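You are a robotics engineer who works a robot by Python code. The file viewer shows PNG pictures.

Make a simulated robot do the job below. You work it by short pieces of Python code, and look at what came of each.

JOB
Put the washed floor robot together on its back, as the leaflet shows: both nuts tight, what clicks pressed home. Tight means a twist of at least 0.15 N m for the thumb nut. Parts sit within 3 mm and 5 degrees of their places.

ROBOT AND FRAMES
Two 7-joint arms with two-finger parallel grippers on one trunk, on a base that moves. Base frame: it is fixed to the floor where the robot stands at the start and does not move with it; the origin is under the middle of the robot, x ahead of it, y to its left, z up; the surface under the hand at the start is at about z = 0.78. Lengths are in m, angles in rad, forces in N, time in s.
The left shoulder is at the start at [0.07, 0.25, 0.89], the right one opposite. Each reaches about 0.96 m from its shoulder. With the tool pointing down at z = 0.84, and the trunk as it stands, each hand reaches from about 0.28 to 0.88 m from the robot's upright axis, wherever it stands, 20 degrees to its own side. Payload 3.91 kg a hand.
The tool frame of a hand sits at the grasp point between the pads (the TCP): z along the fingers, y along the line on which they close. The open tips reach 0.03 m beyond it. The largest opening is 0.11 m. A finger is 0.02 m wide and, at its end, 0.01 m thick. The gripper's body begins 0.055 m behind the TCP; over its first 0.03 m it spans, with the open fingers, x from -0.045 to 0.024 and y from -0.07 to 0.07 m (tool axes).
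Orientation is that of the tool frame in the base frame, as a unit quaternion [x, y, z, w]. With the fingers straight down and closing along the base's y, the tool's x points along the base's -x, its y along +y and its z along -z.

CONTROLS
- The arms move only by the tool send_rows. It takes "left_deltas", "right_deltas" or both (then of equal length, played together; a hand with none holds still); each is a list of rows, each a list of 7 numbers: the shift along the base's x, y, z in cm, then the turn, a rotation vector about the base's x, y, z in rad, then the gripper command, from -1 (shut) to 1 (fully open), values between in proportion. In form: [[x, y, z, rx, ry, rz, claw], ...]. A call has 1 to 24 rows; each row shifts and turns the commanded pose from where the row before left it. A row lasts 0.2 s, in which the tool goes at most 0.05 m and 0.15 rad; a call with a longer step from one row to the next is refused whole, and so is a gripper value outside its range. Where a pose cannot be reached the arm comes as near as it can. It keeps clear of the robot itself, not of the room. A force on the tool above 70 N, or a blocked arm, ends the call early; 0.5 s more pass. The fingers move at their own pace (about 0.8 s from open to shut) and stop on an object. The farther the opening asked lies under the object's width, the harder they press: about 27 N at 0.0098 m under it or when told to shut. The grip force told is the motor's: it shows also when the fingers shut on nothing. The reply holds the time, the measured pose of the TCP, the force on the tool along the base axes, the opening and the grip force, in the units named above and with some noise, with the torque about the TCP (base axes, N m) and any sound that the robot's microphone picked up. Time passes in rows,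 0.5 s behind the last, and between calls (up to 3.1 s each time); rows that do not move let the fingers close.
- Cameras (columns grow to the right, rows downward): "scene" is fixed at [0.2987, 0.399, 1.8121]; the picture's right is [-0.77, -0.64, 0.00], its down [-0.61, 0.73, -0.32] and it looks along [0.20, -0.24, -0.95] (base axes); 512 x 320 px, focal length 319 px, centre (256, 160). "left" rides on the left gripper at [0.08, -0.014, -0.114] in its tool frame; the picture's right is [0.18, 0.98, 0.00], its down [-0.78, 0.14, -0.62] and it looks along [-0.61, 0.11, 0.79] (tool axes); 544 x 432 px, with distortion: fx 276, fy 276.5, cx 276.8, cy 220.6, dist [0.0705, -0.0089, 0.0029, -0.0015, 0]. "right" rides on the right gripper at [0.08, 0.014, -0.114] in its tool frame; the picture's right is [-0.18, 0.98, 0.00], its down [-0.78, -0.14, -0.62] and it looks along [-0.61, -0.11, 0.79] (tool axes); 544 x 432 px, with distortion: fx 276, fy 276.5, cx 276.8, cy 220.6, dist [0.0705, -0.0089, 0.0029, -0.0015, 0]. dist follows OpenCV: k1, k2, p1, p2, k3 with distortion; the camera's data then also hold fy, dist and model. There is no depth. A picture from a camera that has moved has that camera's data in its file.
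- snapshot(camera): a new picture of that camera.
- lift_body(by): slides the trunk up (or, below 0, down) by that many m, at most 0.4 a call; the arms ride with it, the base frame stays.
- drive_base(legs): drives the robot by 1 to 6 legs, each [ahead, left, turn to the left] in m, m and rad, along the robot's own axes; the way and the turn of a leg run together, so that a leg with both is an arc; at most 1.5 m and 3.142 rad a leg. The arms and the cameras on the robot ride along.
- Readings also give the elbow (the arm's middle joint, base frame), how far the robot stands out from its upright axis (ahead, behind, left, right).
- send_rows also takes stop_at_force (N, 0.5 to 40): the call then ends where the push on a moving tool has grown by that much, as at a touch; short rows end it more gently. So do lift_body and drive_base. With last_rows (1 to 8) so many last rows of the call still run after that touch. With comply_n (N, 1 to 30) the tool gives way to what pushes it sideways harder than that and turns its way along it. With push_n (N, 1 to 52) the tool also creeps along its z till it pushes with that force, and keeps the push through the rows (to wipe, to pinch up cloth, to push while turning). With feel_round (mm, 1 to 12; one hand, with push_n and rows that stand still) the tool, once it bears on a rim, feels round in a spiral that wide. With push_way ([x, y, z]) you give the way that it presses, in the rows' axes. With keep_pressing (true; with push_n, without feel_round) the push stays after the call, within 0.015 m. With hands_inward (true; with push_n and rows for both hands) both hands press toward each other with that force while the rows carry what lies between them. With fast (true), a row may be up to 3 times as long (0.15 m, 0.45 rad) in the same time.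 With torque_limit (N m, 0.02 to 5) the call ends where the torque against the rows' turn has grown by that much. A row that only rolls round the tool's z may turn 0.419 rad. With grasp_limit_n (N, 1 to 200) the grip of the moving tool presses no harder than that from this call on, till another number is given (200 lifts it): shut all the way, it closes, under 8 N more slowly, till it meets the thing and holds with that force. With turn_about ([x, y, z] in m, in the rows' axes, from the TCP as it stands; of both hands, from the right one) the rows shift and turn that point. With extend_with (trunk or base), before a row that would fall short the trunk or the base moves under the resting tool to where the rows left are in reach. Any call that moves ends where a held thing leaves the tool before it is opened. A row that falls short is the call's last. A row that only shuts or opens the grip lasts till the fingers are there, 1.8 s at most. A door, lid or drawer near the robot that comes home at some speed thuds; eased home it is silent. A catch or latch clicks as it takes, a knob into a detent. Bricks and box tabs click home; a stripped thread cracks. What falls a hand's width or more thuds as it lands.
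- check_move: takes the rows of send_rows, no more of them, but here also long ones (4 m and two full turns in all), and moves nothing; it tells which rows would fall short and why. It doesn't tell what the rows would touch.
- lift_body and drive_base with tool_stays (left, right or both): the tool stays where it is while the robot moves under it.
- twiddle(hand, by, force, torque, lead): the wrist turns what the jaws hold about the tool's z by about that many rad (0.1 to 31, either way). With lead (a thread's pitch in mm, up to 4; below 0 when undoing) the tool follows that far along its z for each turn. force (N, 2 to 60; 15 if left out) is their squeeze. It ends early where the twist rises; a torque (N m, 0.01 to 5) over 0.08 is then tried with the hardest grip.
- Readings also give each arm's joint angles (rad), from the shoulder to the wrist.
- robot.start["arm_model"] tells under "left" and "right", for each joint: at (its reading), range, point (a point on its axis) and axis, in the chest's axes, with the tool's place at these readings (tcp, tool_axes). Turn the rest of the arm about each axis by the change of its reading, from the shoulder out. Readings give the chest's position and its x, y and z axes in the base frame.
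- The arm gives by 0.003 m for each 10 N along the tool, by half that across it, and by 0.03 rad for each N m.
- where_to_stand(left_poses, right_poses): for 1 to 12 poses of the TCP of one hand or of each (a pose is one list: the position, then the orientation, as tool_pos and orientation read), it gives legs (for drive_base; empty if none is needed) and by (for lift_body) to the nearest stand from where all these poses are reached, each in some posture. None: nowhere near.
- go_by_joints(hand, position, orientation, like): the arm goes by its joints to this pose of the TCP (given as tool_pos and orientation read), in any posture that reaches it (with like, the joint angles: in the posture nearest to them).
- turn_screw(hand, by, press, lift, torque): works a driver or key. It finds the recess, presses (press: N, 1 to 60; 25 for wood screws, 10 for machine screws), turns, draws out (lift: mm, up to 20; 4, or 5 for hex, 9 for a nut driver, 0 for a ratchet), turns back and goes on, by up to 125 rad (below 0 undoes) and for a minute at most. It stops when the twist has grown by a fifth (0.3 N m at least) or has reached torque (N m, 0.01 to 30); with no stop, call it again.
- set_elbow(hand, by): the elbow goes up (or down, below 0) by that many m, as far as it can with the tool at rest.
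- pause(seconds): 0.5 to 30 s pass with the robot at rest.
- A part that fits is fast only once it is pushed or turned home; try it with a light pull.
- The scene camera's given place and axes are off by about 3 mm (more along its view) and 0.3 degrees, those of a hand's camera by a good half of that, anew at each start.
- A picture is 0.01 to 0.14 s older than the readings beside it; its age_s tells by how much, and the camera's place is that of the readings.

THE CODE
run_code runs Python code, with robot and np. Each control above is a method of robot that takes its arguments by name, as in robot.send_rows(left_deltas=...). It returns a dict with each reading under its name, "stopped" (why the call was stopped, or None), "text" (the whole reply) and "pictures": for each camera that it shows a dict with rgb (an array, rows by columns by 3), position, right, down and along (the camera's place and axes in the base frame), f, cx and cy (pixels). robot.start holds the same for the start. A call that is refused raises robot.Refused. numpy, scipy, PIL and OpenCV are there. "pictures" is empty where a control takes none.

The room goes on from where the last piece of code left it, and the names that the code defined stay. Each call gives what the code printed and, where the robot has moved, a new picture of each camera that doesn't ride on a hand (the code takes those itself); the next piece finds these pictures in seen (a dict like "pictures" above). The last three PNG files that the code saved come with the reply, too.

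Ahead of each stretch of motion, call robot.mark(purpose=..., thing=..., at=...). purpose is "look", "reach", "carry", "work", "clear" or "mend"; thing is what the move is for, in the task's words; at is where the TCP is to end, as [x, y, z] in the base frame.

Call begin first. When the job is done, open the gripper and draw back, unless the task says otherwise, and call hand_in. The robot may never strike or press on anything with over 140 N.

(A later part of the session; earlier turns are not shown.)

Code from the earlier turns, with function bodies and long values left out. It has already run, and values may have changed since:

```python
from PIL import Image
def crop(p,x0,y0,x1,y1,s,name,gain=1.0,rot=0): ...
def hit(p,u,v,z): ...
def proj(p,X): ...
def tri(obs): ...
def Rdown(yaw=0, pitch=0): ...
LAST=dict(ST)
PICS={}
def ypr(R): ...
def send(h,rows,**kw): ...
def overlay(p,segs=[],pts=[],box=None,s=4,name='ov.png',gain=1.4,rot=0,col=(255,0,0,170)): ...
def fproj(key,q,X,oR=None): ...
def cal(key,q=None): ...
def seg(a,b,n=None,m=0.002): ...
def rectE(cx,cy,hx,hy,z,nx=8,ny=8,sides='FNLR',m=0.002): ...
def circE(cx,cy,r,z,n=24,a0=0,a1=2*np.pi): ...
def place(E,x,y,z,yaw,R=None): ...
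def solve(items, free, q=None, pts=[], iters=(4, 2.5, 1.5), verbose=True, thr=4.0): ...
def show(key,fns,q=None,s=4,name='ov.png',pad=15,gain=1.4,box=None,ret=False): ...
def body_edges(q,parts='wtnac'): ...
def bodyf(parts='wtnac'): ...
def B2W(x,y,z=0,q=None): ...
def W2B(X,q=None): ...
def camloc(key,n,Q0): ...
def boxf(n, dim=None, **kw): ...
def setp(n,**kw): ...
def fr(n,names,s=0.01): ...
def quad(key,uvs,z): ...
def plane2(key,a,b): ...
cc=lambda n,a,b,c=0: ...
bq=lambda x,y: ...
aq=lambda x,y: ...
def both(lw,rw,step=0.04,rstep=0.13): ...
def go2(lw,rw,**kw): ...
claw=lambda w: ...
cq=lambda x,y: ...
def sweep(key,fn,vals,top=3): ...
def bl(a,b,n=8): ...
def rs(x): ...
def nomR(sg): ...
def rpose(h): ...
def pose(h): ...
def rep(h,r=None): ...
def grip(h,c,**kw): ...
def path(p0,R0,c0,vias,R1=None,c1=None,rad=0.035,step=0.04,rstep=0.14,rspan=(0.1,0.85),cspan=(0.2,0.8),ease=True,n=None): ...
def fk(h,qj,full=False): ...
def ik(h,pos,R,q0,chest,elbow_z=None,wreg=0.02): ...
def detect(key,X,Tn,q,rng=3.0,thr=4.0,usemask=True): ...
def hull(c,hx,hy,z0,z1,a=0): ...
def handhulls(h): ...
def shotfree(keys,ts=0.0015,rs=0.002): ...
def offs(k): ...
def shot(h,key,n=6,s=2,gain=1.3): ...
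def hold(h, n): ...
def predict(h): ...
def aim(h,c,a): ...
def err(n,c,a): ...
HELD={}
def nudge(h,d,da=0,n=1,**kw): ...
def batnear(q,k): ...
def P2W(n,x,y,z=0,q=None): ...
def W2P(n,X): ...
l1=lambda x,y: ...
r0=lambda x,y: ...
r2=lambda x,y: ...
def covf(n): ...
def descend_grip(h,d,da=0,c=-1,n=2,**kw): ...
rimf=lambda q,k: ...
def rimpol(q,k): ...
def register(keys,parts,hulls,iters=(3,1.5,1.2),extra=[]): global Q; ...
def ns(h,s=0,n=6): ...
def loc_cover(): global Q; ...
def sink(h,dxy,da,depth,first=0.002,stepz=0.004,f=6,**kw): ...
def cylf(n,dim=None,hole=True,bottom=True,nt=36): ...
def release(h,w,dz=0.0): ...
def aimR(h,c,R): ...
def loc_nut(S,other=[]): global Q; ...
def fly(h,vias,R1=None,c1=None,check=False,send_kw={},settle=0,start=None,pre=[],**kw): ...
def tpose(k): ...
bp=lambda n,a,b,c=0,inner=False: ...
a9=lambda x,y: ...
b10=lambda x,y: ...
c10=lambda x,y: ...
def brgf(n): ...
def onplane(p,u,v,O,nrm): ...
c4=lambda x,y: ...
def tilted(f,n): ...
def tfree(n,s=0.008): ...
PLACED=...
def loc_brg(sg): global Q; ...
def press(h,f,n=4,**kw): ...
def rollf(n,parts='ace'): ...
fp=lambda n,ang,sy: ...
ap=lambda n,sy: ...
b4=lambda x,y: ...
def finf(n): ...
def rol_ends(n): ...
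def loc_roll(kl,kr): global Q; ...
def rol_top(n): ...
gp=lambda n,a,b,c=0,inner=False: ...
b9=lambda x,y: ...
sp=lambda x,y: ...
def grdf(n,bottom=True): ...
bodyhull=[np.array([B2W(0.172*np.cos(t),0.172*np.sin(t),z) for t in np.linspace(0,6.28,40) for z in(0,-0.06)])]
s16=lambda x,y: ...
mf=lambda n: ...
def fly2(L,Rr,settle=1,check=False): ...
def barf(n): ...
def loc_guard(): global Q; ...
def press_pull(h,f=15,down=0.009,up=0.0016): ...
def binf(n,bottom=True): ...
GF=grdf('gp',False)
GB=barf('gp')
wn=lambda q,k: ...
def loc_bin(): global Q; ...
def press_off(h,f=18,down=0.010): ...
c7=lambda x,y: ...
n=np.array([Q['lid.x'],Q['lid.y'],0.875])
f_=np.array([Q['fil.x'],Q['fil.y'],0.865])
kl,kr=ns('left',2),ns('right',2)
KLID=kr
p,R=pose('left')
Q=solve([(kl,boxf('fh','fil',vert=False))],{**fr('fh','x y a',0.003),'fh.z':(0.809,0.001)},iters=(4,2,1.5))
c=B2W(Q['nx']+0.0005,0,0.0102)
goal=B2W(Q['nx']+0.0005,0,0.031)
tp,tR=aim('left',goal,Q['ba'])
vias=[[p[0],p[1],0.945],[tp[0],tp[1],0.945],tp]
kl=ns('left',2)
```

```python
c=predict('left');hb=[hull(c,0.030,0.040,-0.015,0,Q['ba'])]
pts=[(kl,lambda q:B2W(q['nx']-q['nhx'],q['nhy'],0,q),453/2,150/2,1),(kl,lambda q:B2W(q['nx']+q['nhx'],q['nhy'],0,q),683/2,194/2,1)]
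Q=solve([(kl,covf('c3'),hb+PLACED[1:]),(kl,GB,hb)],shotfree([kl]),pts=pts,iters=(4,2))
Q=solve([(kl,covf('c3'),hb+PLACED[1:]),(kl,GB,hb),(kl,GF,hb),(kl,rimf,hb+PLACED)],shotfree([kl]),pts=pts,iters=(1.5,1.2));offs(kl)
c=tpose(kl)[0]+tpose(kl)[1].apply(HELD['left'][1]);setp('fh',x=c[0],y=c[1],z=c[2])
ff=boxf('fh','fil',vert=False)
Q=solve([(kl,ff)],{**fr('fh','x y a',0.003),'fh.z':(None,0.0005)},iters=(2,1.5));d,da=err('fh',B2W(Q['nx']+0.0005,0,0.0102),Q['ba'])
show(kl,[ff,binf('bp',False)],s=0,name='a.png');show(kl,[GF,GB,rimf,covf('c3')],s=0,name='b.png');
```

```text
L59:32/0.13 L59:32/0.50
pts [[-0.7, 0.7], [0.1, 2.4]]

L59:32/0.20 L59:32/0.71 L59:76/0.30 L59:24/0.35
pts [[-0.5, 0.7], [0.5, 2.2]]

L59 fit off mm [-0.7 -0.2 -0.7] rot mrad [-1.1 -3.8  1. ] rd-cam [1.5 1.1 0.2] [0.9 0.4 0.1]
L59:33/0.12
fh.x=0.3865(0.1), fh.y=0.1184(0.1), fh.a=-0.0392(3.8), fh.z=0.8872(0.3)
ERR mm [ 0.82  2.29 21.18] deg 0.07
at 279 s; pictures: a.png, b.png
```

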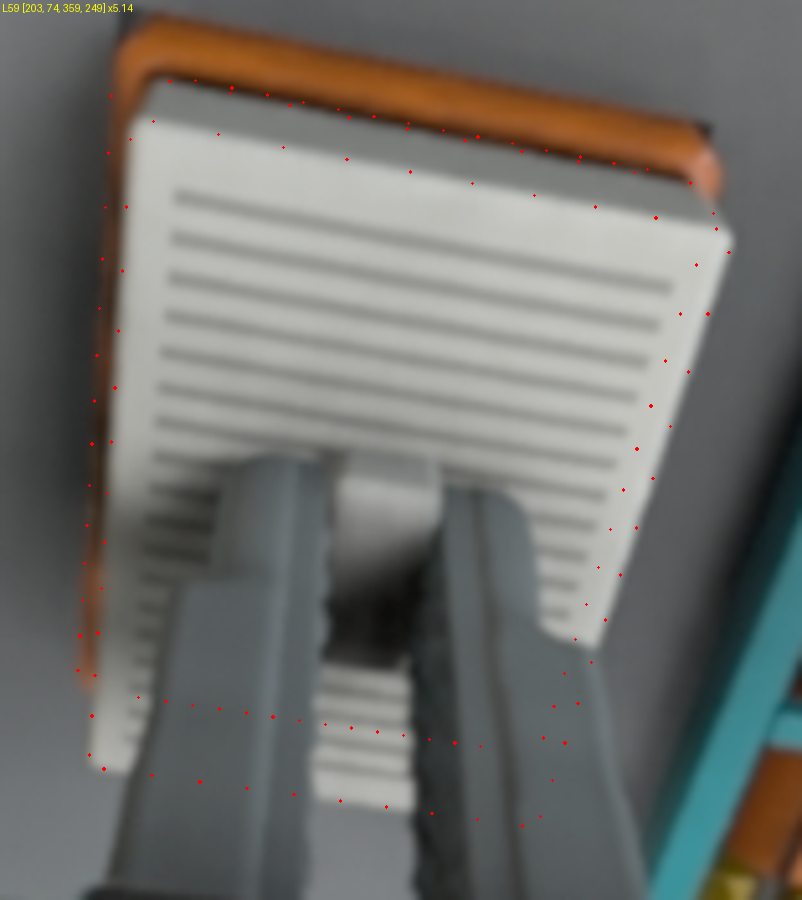

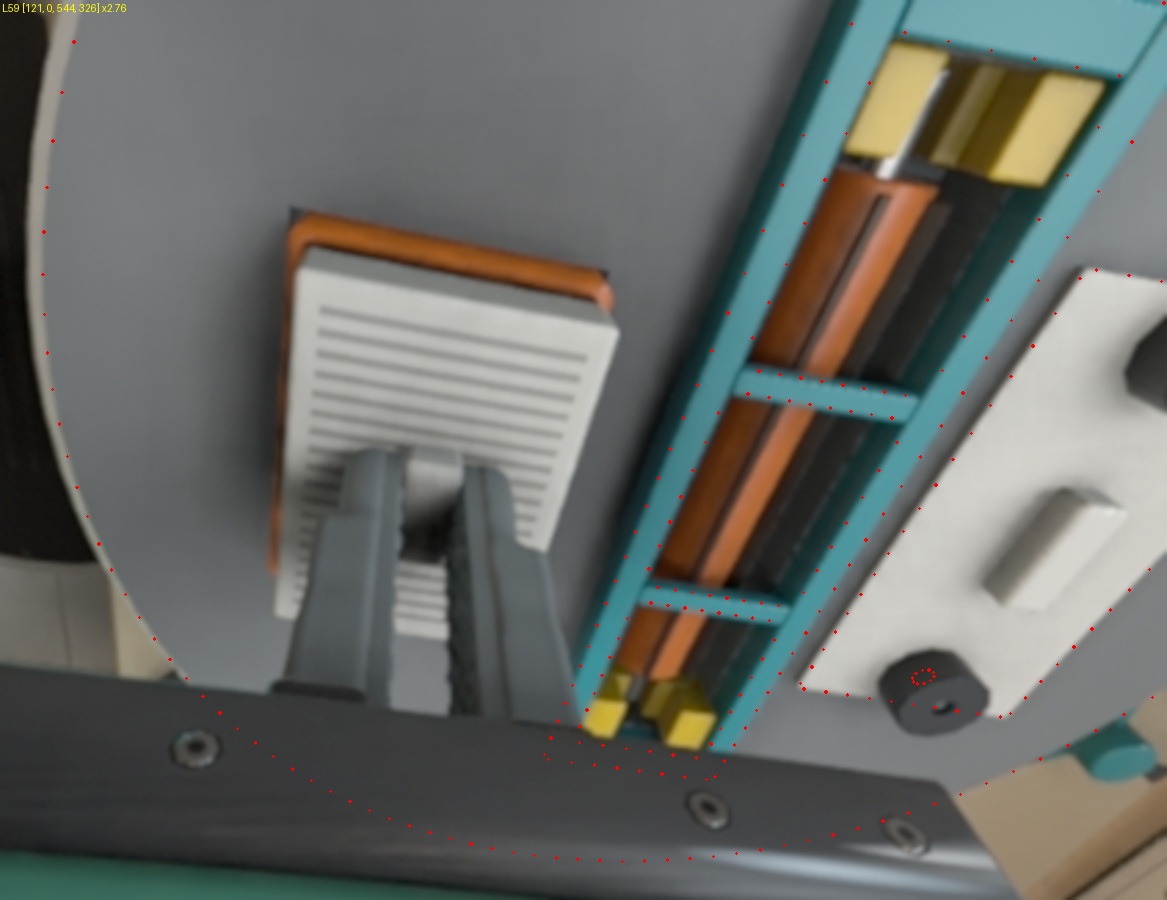

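```python
robot.mark(purpose='carry',thing='filter',at=[0.386,0.1167,0.876])
r=sink('left',[-0.0005,-0.0015],0,0.047,first=0.003,stepz=0.004,f=6)
kl=ns('left',2)
```

```text
left t 282.3 pos [0.385  0.1139 0.8764] ypr [-92.1    0.08   0.01] (rd [0.3852 0.1153 0.8749] ) F [1.2, 0.0, 0.9] T [0.01, 0.0, 0.03] w 0.0108 gf 26.6 | stopped: stopped in row 14 (left hand): the force on the tool changed by as much as was asked; the commanded pose now lies on the row's line, as far along as the tool got
   >> stopped in row 14 (left hand): the force on the tool changed by as much as was asked; the commanded pose now lies on the row's line, as far along as the tool got
at 282 s; pictures: scene, L60.png
```

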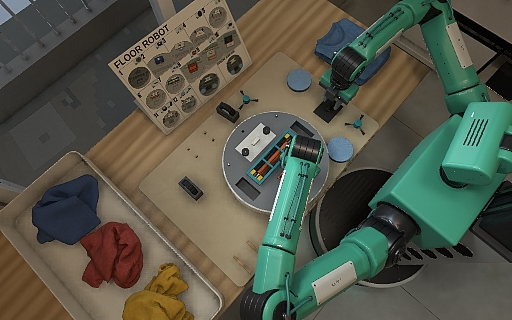

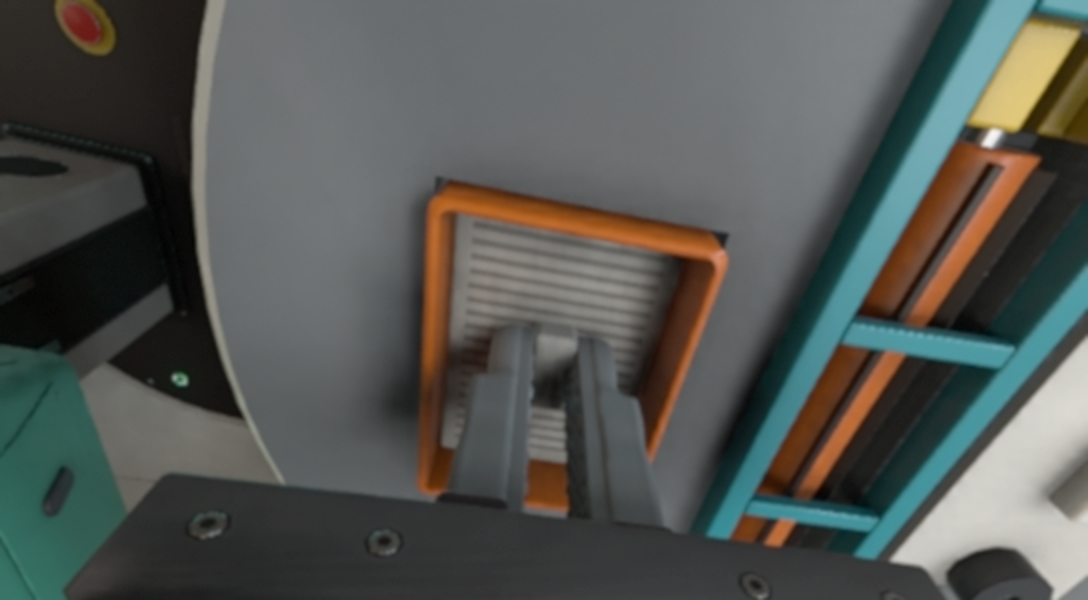

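```python
setp('lh',x=Q['lid.x'],y=Q['lid.y'],z=0.803,a=-0.04)
lf=lambda n:boxf(n,'lid',bottom=False,vert=False)
Q=solve([(KLID,lf('lh')),('R0',lf('lh')),('S1',lf('lh'))],{**fr('lh','x y z a',0.005),**fr('lid','hx hy',0.0005),**shotfree([KLID],0.0008,0.001)},iters=(6,3,1.5));offs(KLID)
overlay(PICS[KLID],box=(200,50,340,210),s=6,name='a.png',gain=2.2)
crop(PICS['L23'],70,160,160,240,11,'b.png',1.6)
crop(PICS['L0b'],130,0,180,30,20,'c.png',1.6)
```

```text
R53:35/0.14 R0:50/0.14 S1:50/0.12
lh.x=0.4475(0.2), lh.y=-0.1657(0.5), lh.z=0.8022(0.9), lh.a=-0.0392(3.2), lid.hx=0.0340(0.1), lid.hy=0.0438(0.2)
R53 fit off mm [-0.3 -0.6  0.7] rot mrad [ 0.1  0.1 -0. ] rd-cam [-0.3 -0.3 -0.2] [-2.2 -1.7  0.5]
at 282 s; pictures: a.png, b.png, c.png
```

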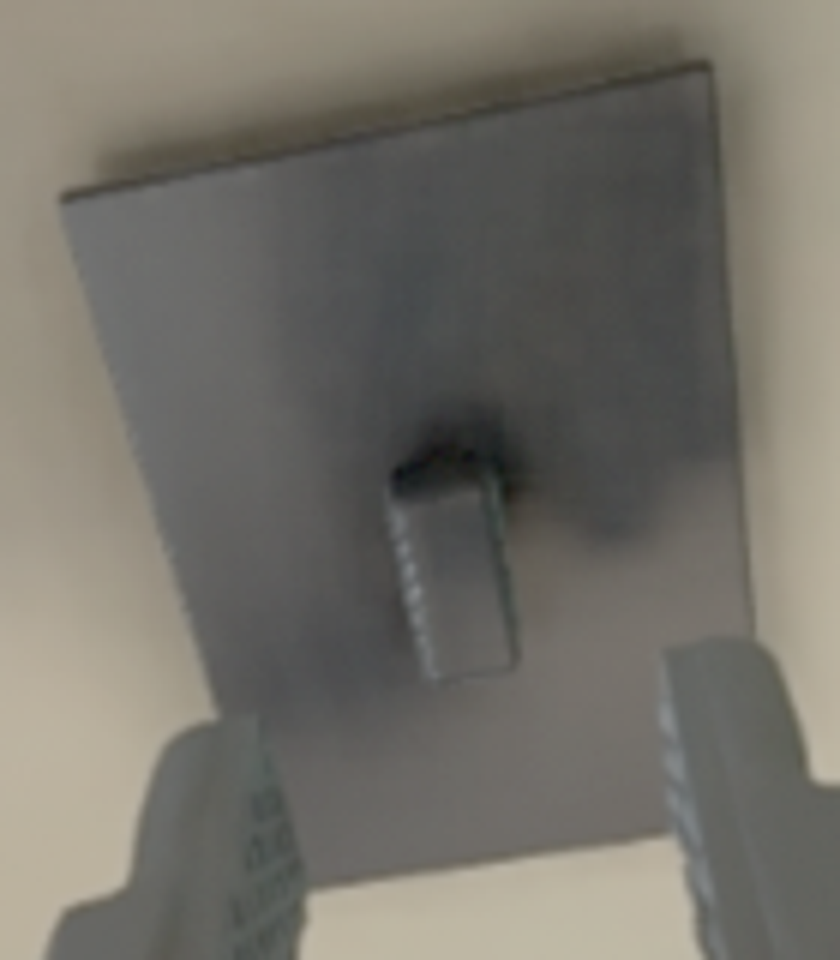

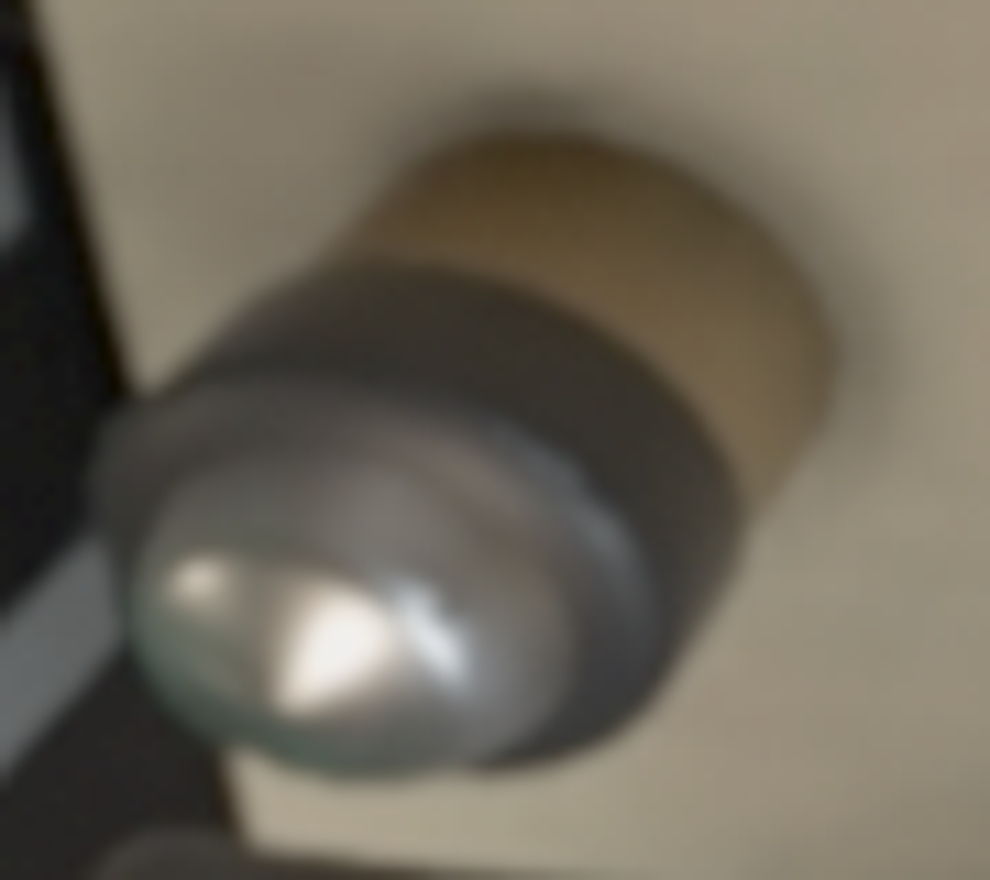

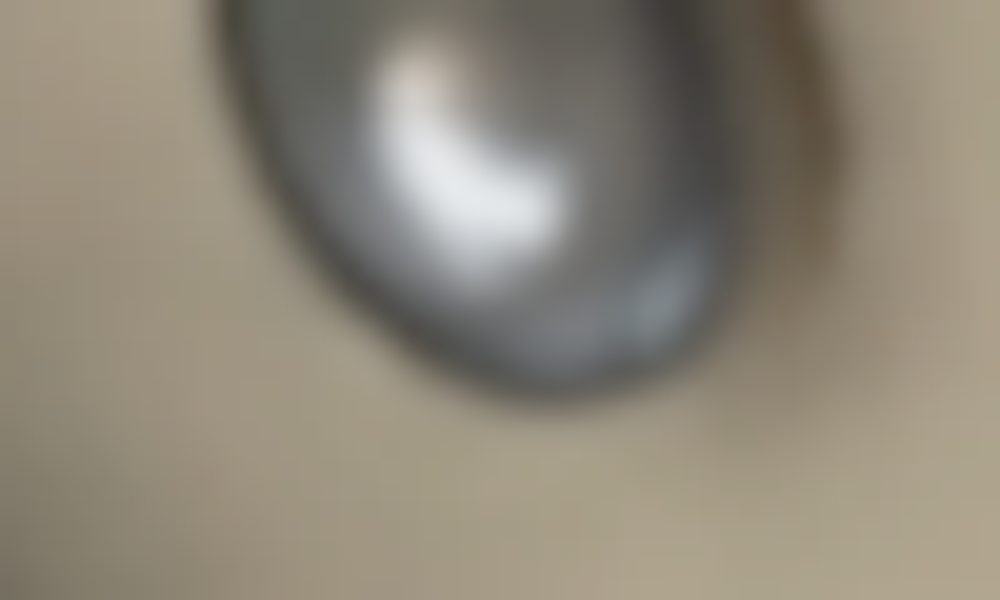

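```python
import inspect
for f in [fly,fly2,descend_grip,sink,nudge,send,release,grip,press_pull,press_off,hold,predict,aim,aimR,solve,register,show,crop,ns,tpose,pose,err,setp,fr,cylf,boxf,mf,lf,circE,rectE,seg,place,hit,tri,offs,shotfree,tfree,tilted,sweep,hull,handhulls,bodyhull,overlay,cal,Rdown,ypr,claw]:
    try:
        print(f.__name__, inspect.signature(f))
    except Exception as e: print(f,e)
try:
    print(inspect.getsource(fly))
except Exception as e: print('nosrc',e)
print(pose('left'),pose('right'))
print({k:round(float(v),4) for k,v in Q.items() if not k.startswith(('L','R','S'))})
```

```text
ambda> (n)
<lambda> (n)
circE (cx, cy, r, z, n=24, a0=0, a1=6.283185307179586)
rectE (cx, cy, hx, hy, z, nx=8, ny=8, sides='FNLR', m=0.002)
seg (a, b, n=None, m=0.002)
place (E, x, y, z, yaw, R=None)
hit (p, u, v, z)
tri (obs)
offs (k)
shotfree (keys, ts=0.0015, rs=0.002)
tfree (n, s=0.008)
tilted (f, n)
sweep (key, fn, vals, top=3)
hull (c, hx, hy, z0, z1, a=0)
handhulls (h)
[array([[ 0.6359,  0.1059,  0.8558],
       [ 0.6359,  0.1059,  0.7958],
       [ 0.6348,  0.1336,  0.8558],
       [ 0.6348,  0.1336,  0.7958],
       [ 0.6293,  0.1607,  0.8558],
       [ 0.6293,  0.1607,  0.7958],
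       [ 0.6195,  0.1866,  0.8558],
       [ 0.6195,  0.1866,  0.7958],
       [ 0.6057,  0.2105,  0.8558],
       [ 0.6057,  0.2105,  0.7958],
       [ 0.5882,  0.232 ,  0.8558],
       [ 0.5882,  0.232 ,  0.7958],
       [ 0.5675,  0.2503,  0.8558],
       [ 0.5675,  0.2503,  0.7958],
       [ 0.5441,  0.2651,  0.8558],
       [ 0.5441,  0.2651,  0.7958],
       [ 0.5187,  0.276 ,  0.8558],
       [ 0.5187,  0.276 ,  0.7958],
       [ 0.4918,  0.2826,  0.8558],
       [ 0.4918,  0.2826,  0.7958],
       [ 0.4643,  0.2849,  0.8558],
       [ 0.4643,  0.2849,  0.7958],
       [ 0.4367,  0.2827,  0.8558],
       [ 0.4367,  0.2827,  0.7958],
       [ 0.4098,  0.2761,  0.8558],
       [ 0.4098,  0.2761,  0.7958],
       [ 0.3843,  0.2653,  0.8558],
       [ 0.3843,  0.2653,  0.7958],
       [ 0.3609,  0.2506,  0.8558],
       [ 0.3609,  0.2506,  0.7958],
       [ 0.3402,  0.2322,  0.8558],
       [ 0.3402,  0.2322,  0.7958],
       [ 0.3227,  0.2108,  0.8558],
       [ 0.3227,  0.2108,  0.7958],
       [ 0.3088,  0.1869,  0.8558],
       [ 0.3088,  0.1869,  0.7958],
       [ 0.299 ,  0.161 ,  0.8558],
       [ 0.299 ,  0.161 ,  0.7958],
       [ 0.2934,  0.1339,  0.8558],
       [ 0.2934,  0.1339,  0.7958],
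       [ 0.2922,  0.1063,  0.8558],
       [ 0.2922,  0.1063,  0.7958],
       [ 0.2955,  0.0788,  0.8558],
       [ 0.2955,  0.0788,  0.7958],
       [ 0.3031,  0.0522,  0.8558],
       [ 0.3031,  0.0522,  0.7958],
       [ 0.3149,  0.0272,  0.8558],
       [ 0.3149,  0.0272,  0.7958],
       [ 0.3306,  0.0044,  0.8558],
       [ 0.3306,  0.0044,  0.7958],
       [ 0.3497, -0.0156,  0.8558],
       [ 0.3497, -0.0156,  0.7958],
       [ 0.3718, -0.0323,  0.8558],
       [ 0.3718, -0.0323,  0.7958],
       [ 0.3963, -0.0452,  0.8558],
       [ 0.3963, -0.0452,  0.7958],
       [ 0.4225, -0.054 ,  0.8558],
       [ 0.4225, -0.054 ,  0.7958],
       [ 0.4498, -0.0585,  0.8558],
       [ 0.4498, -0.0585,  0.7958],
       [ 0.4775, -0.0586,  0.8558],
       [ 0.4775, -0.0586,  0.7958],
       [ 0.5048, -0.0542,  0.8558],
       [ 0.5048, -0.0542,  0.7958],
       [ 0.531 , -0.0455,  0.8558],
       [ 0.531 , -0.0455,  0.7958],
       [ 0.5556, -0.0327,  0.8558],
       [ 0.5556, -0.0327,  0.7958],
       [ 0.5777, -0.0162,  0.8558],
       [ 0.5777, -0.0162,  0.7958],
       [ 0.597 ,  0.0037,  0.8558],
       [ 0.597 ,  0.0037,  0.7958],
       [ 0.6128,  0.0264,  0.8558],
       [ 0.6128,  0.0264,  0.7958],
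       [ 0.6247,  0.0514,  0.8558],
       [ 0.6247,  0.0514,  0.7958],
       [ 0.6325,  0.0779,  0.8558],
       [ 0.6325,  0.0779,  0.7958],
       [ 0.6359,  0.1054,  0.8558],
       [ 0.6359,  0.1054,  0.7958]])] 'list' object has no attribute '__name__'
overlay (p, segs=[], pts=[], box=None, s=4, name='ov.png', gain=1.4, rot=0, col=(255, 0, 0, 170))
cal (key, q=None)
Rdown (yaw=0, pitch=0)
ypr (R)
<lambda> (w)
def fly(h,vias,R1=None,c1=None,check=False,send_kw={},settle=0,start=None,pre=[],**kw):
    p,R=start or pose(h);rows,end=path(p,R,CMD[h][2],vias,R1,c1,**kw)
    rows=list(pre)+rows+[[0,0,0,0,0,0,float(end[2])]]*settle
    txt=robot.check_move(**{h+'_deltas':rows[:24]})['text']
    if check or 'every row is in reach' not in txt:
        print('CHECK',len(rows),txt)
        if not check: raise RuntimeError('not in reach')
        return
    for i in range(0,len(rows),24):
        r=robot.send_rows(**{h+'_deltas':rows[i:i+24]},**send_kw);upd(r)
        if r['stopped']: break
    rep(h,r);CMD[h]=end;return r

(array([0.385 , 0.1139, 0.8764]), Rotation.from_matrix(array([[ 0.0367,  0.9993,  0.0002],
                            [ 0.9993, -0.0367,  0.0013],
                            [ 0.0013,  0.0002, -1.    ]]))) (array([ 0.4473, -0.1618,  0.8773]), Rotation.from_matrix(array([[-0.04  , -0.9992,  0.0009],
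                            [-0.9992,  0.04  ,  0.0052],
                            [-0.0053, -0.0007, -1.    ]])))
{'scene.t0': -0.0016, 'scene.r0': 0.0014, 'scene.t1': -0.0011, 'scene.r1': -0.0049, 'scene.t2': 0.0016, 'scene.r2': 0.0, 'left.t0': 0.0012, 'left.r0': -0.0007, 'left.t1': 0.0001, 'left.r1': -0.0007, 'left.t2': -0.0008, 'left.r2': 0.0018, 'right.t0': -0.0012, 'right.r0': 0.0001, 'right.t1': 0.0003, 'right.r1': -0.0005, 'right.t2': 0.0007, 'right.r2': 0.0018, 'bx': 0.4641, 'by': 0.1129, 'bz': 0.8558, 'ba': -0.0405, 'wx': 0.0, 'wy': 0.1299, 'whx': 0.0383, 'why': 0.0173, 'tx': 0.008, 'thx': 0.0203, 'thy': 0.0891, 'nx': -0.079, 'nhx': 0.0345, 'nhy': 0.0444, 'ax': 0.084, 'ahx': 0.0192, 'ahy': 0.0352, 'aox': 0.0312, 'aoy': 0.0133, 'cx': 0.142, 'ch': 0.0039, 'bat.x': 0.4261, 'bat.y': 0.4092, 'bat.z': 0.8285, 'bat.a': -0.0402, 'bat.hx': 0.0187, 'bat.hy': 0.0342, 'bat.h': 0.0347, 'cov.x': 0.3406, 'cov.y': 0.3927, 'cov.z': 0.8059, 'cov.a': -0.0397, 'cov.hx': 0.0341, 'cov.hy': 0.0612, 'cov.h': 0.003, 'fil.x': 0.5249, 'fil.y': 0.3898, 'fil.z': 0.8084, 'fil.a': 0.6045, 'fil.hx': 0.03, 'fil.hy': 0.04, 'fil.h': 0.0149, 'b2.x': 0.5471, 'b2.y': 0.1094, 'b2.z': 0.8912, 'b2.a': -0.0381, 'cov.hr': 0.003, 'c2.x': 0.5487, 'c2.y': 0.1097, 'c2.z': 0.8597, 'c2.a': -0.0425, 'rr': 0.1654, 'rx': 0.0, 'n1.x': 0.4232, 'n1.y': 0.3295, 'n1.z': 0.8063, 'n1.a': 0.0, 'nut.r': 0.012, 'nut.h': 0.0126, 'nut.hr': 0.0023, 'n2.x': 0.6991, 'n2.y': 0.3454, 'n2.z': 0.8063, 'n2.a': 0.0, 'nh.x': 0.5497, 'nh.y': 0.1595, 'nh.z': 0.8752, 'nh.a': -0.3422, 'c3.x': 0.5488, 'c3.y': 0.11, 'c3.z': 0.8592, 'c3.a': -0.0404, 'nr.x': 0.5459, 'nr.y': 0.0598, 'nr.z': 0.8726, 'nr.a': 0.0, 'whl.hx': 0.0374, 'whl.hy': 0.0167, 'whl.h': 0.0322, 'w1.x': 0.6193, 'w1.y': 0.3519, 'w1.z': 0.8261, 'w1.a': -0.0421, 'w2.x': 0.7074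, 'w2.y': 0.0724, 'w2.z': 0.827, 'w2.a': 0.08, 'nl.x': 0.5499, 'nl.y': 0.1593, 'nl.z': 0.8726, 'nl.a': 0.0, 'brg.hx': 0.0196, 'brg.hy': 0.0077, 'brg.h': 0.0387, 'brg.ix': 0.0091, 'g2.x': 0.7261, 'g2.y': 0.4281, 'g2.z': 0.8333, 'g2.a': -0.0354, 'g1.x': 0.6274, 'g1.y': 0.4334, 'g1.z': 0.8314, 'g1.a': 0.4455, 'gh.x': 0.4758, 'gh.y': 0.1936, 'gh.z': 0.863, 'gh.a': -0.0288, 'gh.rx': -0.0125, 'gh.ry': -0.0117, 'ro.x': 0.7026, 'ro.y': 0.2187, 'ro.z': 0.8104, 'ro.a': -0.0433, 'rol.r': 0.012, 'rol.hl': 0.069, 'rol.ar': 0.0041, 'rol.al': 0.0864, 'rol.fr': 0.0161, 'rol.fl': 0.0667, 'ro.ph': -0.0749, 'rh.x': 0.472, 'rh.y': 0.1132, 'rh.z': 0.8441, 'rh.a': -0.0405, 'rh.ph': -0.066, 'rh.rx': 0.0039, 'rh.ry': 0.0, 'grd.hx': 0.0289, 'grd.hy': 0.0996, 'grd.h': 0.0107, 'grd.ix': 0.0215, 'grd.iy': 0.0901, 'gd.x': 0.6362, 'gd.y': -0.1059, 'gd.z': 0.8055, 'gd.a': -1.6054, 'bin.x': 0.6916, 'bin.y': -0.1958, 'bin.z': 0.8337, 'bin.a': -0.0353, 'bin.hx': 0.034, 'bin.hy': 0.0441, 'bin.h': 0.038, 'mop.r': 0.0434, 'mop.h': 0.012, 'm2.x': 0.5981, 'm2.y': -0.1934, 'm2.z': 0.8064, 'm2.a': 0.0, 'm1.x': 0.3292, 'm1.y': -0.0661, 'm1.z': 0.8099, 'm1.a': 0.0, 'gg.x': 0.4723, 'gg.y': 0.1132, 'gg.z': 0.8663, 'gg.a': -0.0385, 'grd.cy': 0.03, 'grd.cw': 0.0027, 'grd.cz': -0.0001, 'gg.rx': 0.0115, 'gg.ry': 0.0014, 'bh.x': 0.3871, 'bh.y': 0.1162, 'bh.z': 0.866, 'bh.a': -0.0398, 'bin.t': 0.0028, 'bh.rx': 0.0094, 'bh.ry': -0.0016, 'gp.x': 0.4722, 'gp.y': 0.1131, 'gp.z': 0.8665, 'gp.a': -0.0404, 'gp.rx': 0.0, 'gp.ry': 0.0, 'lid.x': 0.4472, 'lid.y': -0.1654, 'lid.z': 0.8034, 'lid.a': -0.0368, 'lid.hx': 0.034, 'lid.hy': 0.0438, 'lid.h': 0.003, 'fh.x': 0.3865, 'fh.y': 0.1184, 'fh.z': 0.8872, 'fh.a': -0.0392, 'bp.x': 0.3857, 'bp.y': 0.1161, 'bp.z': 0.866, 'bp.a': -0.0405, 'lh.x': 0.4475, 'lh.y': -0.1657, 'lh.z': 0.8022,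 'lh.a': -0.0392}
at 282 s; pictures: none, as the robot has not moved
```

```python
print([k for k in PICS])
X=np.array([0.32,0.29,0.83])
for k in PICS:
    p=PICS[k]
    try:
        uv=proj(p,X)[0]
    except Exception as e: continue
    H,W=p['rgb'].shape[:2]
    d=np.linalg.norm(np.array(p['position'])-X)
    if 10<uv[0]<W-10 and 10<uv[1]<H-10 and (X-np.array(p['position']))@np.array(p['along'])>0: print(k,uv.round(),round(d,3),np.round(p['position'],3))
```

```text
['S0', 'L0', 'R0', 'R1', 'S1', 'L0b', 'L1', 'R2', 'S2', 'L2', 'L3', 'L4', 'R3', 'S3', 'L5', 'R4', 'L6', 'R5', 'L7', 'R6', 'L8', 'R7', 'L9', 'L10', 'R8', 'S4', 'L11', 'L12', 'R9', 'L21', 'R21', 'L22', 'R22', 'L23', 'R23', 'L24', 'L25', 'R24', 'L26', 'R25', 'L27', 'R26', 'L28', 'R27', 'L29', 'R28', 'L30', 'L31', 'L32', 'R29', 'L33', 'R30', 'L34', 'R31', 'L35', 'L36', 'L37', 'R32', 'L38', 'R33', 'L39', 'R34', 'L40', 'R35', 'L41', 'L42', 'R36', 'L43', 'R37', 'L44', 'R38', 'L45', 'R39', 'L46', 'R40', 'L47', 'R41', 'L48', 'R42', 'L49', 'R43', 'R44', 'L50', 'R45', 'L51', 'R46', 'L52', 'R47', 'L53', 'R48', 'R49', 'L54', 'R50', 'L55', 'R51', 'L56', 'R52', 'L57', 'R53', 'L58', 'L59', 'L60']
S0 [274. 233.] 0.988 [0.299 0.399 1.812]
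S1 [274. 233.] 0.988 [0.299 0.399 1.812]
L1 [150. 238.] 0.299 [0.415 0.488 1.033]
R2 [418. 150.] 0.601 [ 0.406 -0.246  1.089]
S2 [274. 233.] 0.988 [0.299 0.399 1.812]
L2 [122. 306.] 0.259 [0.413 0.491 0.964]
L3 [122. 306.] 0.259 [0.413 0.491 0.964]
R3 [419. 150.] 0.603 [ 0.407 -0.248  1.089]
S3 [274. 233.] 0.988 [0.299 0.399 1.812]
R4 [420. 149.] 0.602 [ 0.405 -0.247  1.089]
L6 [209. 164.] 0.314 [0.54  0.19  1.031]
R5 [420. 149.] 0.602 [ 0.405 -0.247  1.089]
L7 [310. 277.] 0.31 [0.537 0.19  1.026]
R6 [420. 149.] 0.602 [ 0.405 -0.248  1.088]
R7 [420. 149.] 0.602 [ 0.405 -0.247  1.089]
L10 [231. 288.] 0.232 [0.331 0.473 0.972]
R8 [420. 149.] 0.602 [ 0.406 -0.247  1.089]
S4 [274. 233.] 0.988 [0.299 0.399 1.812]
L11 [230. 312.] 0.222 [0.329 0.475 0.952]
L12 [384. 361.] 0.308 [0.535 0.189 1.025]
R9 [420. 149.] 0.602 [ 0.405 -0.247  1.089]
R21 [420. 149.] 0.602 [ 0.406 -0.247  1.088]
R22 [420. 149.] 0.603 [ 0.405 -0.248  1.089]
L23 [ 97. 219.] 0.2 [0.408 0.41  0.964]
R23 [420. 149.] 0.602 [ 0.405 -0.247  1.089]
L24 [ 74. 244.] 0.185 [0.407 0.409 0.941]
R24 [420. 149.] 0.602 [ 0.405 -0.247  1.089]
R25 [420. 149.] 0.603 [ 0.405 -0.248  1.089]
R26 [420. 149.] 0.603 [ 0.405 -0.248  1.089]
R27 [419. 149.] 0.603 [ 0.405 -0.248  1.089]
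R28 [420. 149.] 0.603 [ 0.405 -0.248  1.089]
R29 [420. 149.] 0.603 [ 0.405 -0.248  1.089]
R30 [420. 149.] 0.603 [ 0.405 -0.248  1.089]
R31 [420. 149.] 0.603 [ 0.405 -0.248  1.089]
R32 [420. 149.] 0.603 [ 0.405 -0.248  1.089]
R33 [420. 149.] 0.603 [ 0.405 -0.248  1.089]
R34 [419. 149.] 0.603 [ 0.405 -0.248  1.089]
R35 [420. 148.] 0.603 [ 0.405 -0.248  1.089]
R36 [419. 150.] 0.603 [ 0.404 -0.249  1.088]
R37 [419. 150.] 0.604 [ 0.404 -0.249  1.088]
L44 [ 33. 148.] 0.406 [0.692 0.301 0.992]
R38 [419. 150.] 0.604 [ 0.404 -0.249  1.088]
R39 [419. 150.] 0.604 [ 0.404 -0.249  1.088]
R40 [419. 150.] 0.604 [ 0.404 -0.249  1.088]
R41 [419. 150.] 0.604 [ 0.404 -0.249  1.088]
L48 [147.  44.] 0.242 [0.464 0.193 0.999]
R42 [419. 150.] 0.604 [ 0.404 -0.249  1.088]
R45 [463. 276.] 0.344 [0.455 0.036 1.018]
R46 [472. 293.] 0.336 [0.454 0.035 1.003]
R47 [472. 293.] 0.336 [0.454 0.035 1.003]
R50 [368. 275.] 0.33 [0.367 0.037 1.037]
R51 [380. 301.] 0.31 [0.369 0.037 1.003]
R52 [380. 301.] 0.31 [0.369 0.037 1.003]
R53 [425. 415.] 0.566 [ 0.429 -0.242  0.991]
at 282 s; pictures: none, as the robot has not moved
```

```python
def montage(keys,X,half,name,s=4,gain=1.5,cols=4):
    ims=[]
    for k in keys:
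        p=PICS[k];u,v=proj(p,X)[0];u=int(u);v=int(v)
        im=Image.fromarray(((p['rgb']/255.)**(1/gain)*255).astype(np.uint8)).crop((u-half,v-half,u+half,v+half)).resize((2*half*s,2*half*s),Image.BICUBIC)
        from PIL import ImageDraw
        ImageDraw.Draw(im).text((3,3),f'{k} o=({u-half},{v-half})',fill=(255,255,0));ims.append(im)
    w=2*half*s;rows=(len(ims)+cols-1)//cols;M=Image.new('RGB',(w*min(cols,len(ims)),w*rows))
    for i,im in enumerate(ims): M.paste(im,((i%cols)*w,(i//cols)*w))
    M.save(name)
montage(['L23','L24','L10','L11','L7','R46','R52','L48'],np.array([0.32,0.29,0.82]),45,'m.png')
```

```text
at 282 s; pictures: m.png
```

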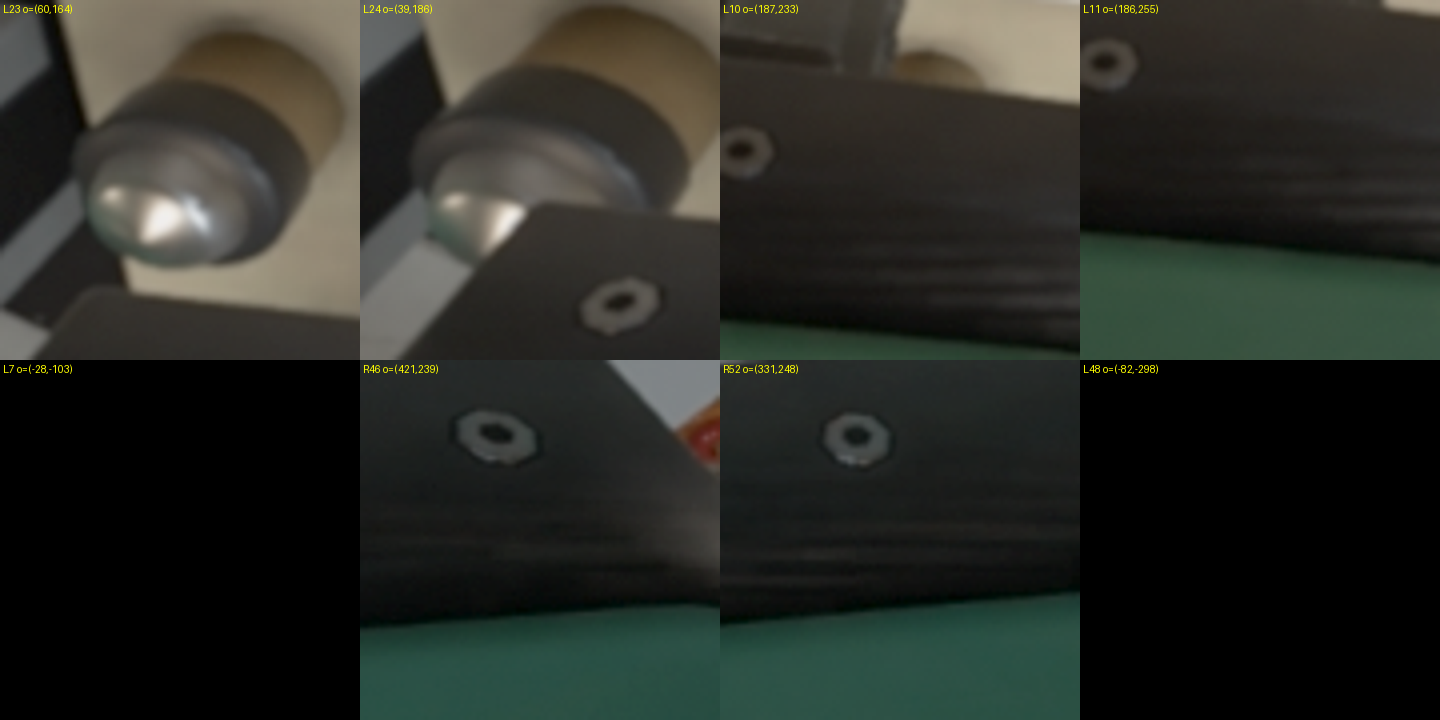

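```python
montage(['L23','L1','R3','S1','L6','L2','R36','L44'],np.array([0.32,0.29,0.82]),45,'m.png')
p=cal('L23')
# sleeve bottom far edge, collar
for uv,z in [((60+245/4,164+32/4),0.7936),((60+343/4,164+115/4),0.7936),((60+300/4,164+52/4),0.7936)]: print(hit(p,*uv,z))
for z in (0.82,0.825,0.83,0.835):
    print(z,[hit(p,60+u/4,164+v/4,z).round(4) for u,v in [(73,160),(150,118),(250,150),(283,215)]])
```

```text
[0.3207 0.3023 0.7936]
[0.3347 0.2881 0.7936]
[0.329  0.3    0.7936]
0.82 [array([0.3056, 0.2913, 0.82  ]), array([0.3183, 0.3014, 0.82  ]), array([0.3316, 0.2979, 0.82  ]), array([0.3347, 0.2856, 0.82  ])]
0.825 [array([0.3092, 0.2955, 0.825 ]), array([0.3214, 0.3052, 0.825 ]), array([0.3343, 0.3018, 0.825 ]), array([0.3373, 0.2899, 0.825 ])]
0.83 [array([0.3127, 0.2996, 0.83  ]), array([0.3245, 0.3089, 0.83  ]), array([0.3369, 0.3057, 0.83  ]), array([0.3398, 0.2942, 0.83  ])]
0.835 [array([0.3163, 0.3037, 0.835 ]), array([0.3276, 0.3127, 0.835 ]), array([0.3396, 0.3096, 0.835 ]), array([0.3424, 0.2986, 0.835 ])]
at 282 s; pictures: m.png
```

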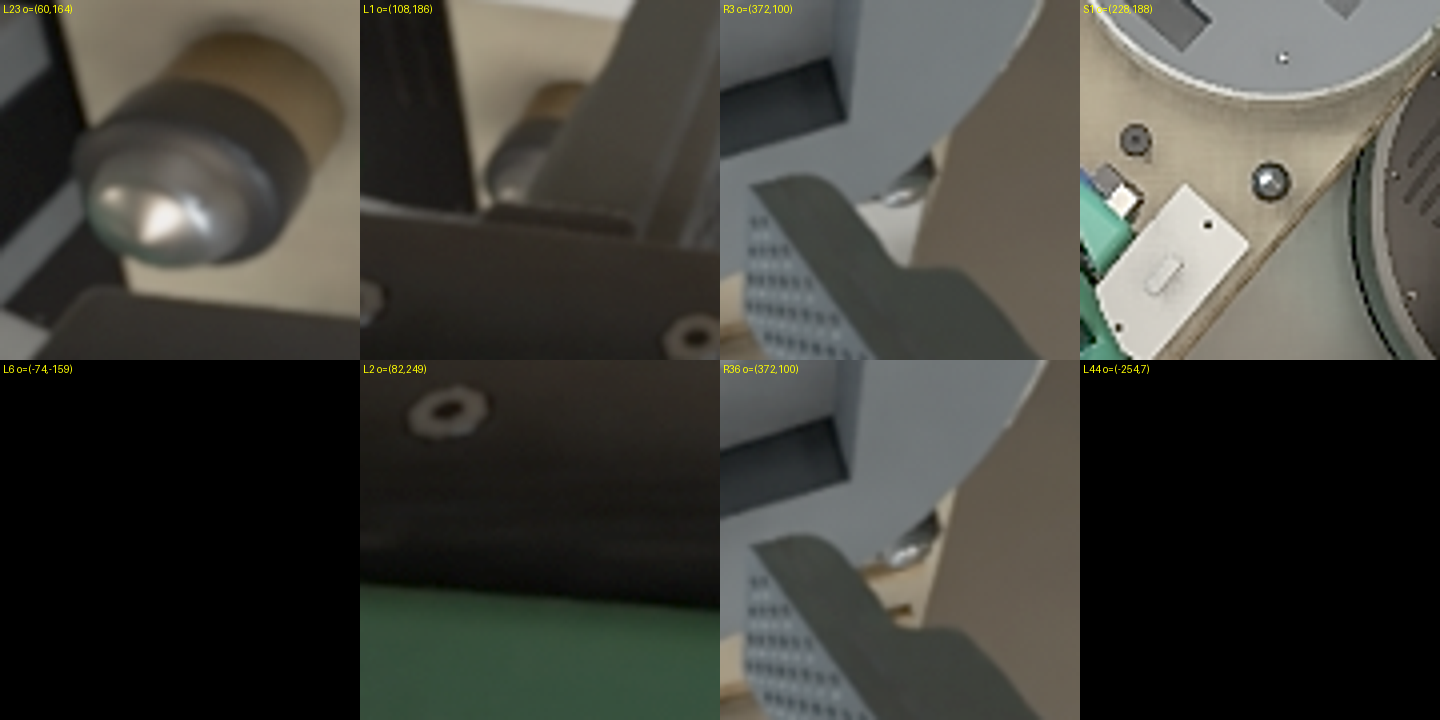

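```python
print(hit(cal('S1'),275.5-0.5+0.125,233.25-0.5+0.125,0.825))
def casf(n,sleeve=False,ball=True,bottom=True):
    Q0=dict(Q)
    def f(q,k):
        c=np.array([q[n+'.x'],q[n+'.y'],q[n+'.z']])
        cl=np.array(PICS[k]['position'])-[Q0[n+'.x'],Q0[n+'.y'],Q0[n+'.z']];a=np.arctan2(cl[1],cl[0])
        top=cl[2]/np.linalg.norm(cl)>0.97
        E=circE(0,0,q['cas.r'],0,24) if top else circE(0,0,q['cas.r'],0,20,a-2.0,a+2.0)
        if bottom and not top: E+=circE(0,0,q['cas.r'],-q['cas.h'],14,a-1.2,a+1.2)
        if sleeve and not top: E+=circE(0,0,q['cas.sr'],0.7936-q[n+'.z'],12,a-1.2,a+1.2)
        X,T=place(E,*c,0)
        if ball and not top:
            d=cl/np.linalg.norm(cl);u=np.cross([0,0,1],d);u/=np.linalg.norm(u);v=np.cross(d,u)
            th=np.linspace(np.pi/2-0.9,np.pi/2+0.9,10);bc=c+[0,0,q['cas.bz']]
            X=np.r_[X,bc+q['cas.br']*(np.cos(th)[:,None]*u+np.sin(th)[:,None]*v)];T=np.r_[T,-np.sin(th)[:,None]*u+np.cos(th)[:,None]*v]
        return X,T
    return f
setp('ca',x=0.3215,y=0.2885,z=0.821,a=0);setp('cas',r=0.014,h=0.010,sr=0.012,br=0.010,bz=0.003)
p=cal('L23')
X,T=casf('ca',True)(Q,'L23')
overlay(p,pts=list(X),box=(55,160,155,250),s=8,name='ov.png')
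```

```text
[0.3234 0.2888 0.825 ]
at 282 s; pictures: ov.png
```

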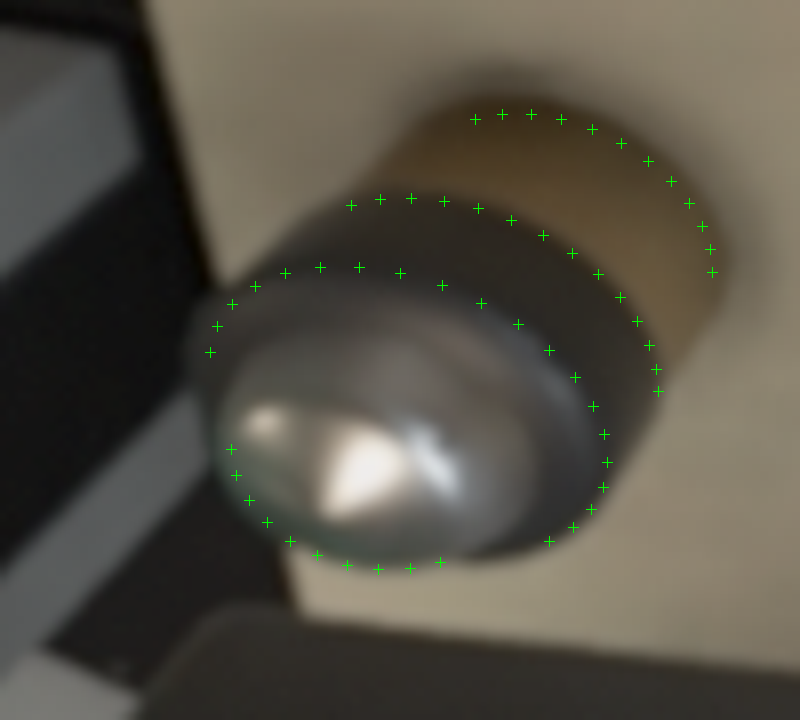

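```python
print(fr('ca'))
setp('ca',x=0.3215,y=0.2895,z=0.822);setp('cas',r=0.015,h=0.011,sr=0.013,br=0.011,bz=0.002)
free={'ca.x':(0.322,0.003),'ca.y':(0.289,0.003),'ca.z':(0.822,0.005),'cas.r':(0.015,0.002),'cas.h':(0.011,0.003),'cas.sr':(0.013,0.002),'cas.br':(0.011,0.002),'cas.bz':(0.002,0.003)}
Q=solve([('L23',casf('ca',True),[]),('S1',casf('ca'),[])],free,iters=(3,2,1.5,1.2))
print({k:round(float(Q[k]),4) for k in free})
X,T=casf('ca',True)(Q,'L23')
overlay(cal('L23'),pts=list(X),box=(55,160,155,250),s=8,name='ov.png')
```

```text
Traceback (most recent call last):
  File "code99", line 1, in <module>
    print(fr('ca'))
          ~~^^^^^^
TypeError: fr() missing 1 required positional argument: 'names'
at 282 s; pictures: none, as the robot has not moved
```

```python
setp('ca',x=0.3215,y=0.2895,z=0.822);setp('cas',r=0.015,h=0.011,sr=0.013,br=0.011,bz=0.002)
free={'ca.x':(0.322,0.003),'ca.y':(0.289,0.003),'ca.z':(0.822,0.005),'cas.r':(0.015,0.002),'cas.h':(0.011,0.003),'cas.sr':(0.013,0.002),'cas.br':(0.011,0.002),'cas.bz':(0.002,0.003)}
Q=solve([('L23',casf('ca',True),[]),('S1',casf('ca'),[])],free,iters=(3,2,1.5,1.2))
print({k:round(float(Q[k]),4) for k in free})
X,T=casf('ca',True)(Q,'L23')
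overlay(cal('L23'),pts=list(X),box=(55,160,155,250),s=8,name='ov.png')
```

```text
L23:49/0.18 S1:24/0.07
ca.x=0.3212(0.3), ca.y=0.2888(0.4), ca.z=0.8222(0.5), cas.r=0.0147(0.1), cas.h=0.0109(0.3), cas.sr=0.0138(0.4), cas.br=0.0105(0.8), cas.bz=0.0017(1.3)
{'ca.x': 0.3212, 'ca.y': 0.2888, 'ca.z': 0.8222, 'cas.r': 0.0147, 'cas.h': 0.0109, 'cas.sr': 0.0138, 'cas.br': 0.0105, 'cas.bz': 0.0017}
at 282 s; pictures: ov.png
```

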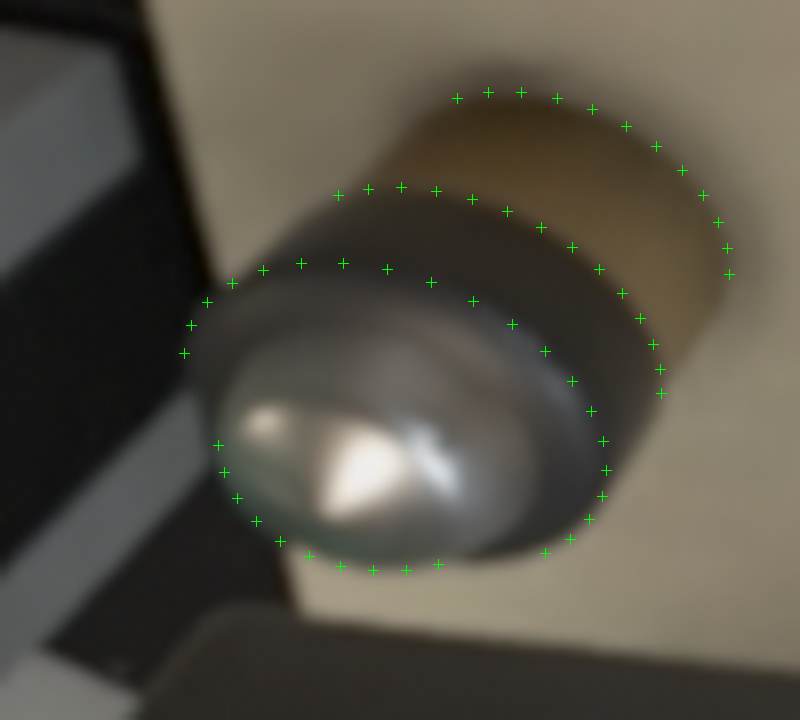

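```python
def chk(h,steps,start=None):
    p,R=start or pose(h);rows=[]
    for X,Rn in steps:
        X=np.array(X,float);rv=(Rn*R.inv()).as_rotvec();rows.append([*map(float,(X-p)*100),*map(float,rv),0.0]);p,R=X,Rn
    t=robot.check_move(**{h+'_deltas':rows})['text'];print(t[:700]);return t
R0=pose('left')[1]
hole=B2W(0.142,0)
for yc in (0,-30,-60):
    print('--',yc)
    Rc=Rdown(np.radians(yc));Rh=Rdown(-0.04)
    chk('left',[((0.385,0.114,0.93),R0),((0.3215,0.2888,0.92),Rc),((0.3215,0.2888,0.841),Rc),((0.3215,0.2888,0.94),Rc),((hole[0],hole[1],0.94),Rh),((hole[0],hole[1],0.885),Rh),((hole[0],hole[1],0.94),Rh),((0.6193,0.3519,0.94),Rh),((0.6193,0.3519,0.857),Rh),((0.6193,0.3519,0.95),Rh),((0.469,0.243,0.95),Rh),((0.469,0.243,0.885),Rh)])
print(LAST['left_joints'] if 'left_joints' in LAST else [k for k in LAST])
```

```text
-- 0
every row is in reach
-- -30
every row is in reach
-- -60
every row is in reach
['stopped', 'text', 't', 'left_tool_pos', 'left_orientation', 'left_wrist_force', 'left_torque', 'left_gripper_width', 'left_finger_force', 'left_joint angles', 'left_elbow', 'right_tool_pos', 'right_orientation', 'right_wrist_force', 'right_torque', 'right_gripper_width', 'right_finger_force', 'right_joint angles', 'right_elbow', 'trunk travel left (down, up)', 'robot x, y, heading', 'stands out', 'chest position', 'chest axes', 'pictures', 'arm_model', "right joints allow a turn about the tool's z of", "left joints allow a turn about the tool's z of", 'left_mean force', 'right_mean force', 'left hand out of reach, approached as far as the arm can', 'stopped in row 7 (left hand)', 'fingers rolled', 'strokes', 'stopped in row 10 (left hand)', 'stopped in row 11 (left hand)', 'stopped in row 12 (left hand)', 'heard', 'stopped in row 8 (right hand)', 'a touch in row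 6; it went on from row 7', 'stopped in row 12 (right hand)', 'stopped in row 6 (right hand)', 'stopped in row 14 (left hand)']
at 282 s; pictures: scene
```

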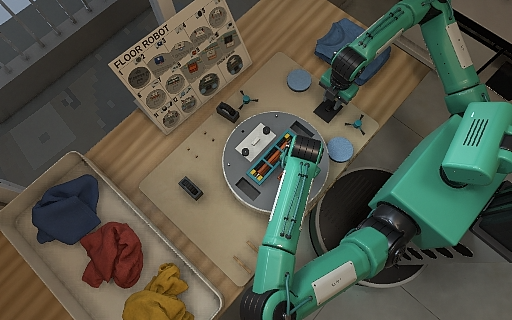

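```python
robot.mark(purpose='clear',thing='filter',at=[0.385,0.114,0.92])
release('left',0.022)
p,R=pose('left')
robot.mark(purpose='reach',thing='caster',at=[0.3215,0.2888,0.8412])
fly('left',[(p[0],p[1],0.945),(0.3215,0.2888,0.93),(0.3215,0.2888,0.866)],Rdown(-0.04),claw(0.046),settle=1,rad=0.03,rspan=(0.2,0.9),cspan=(0.3,0.7))
k=ns('left');print(k)
show(k,[casf('ca',True)],s=5,name='ov.png')
Image.fromarray(PICS[k]['rgb']).save('full.png')
```

```text
left t 282.9 pos [0.3852 0.114  0.8763] ypr [-92.11   0.03  -0.05] (rd [0.3854 0.1154 0.875 ] ) F [-0.5, 0.9, -0.7] T [-0.03, 0.01, 0.02] w 0.0219 gf 0.0 | stopped: None
left t 286.9 pos [0.3235 0.2927 0.8648] ypr [-2.44  0.08 -0.01] (rd [0.3223 0.2918 0.8645] ) F [1.1, -0.7, 0.1] T [0.02, 0.01, -0.02] w 0.0457 gf 0.0 | stopped: None
L61
at 287 s; pictures: scene, ov.png, full.png
```

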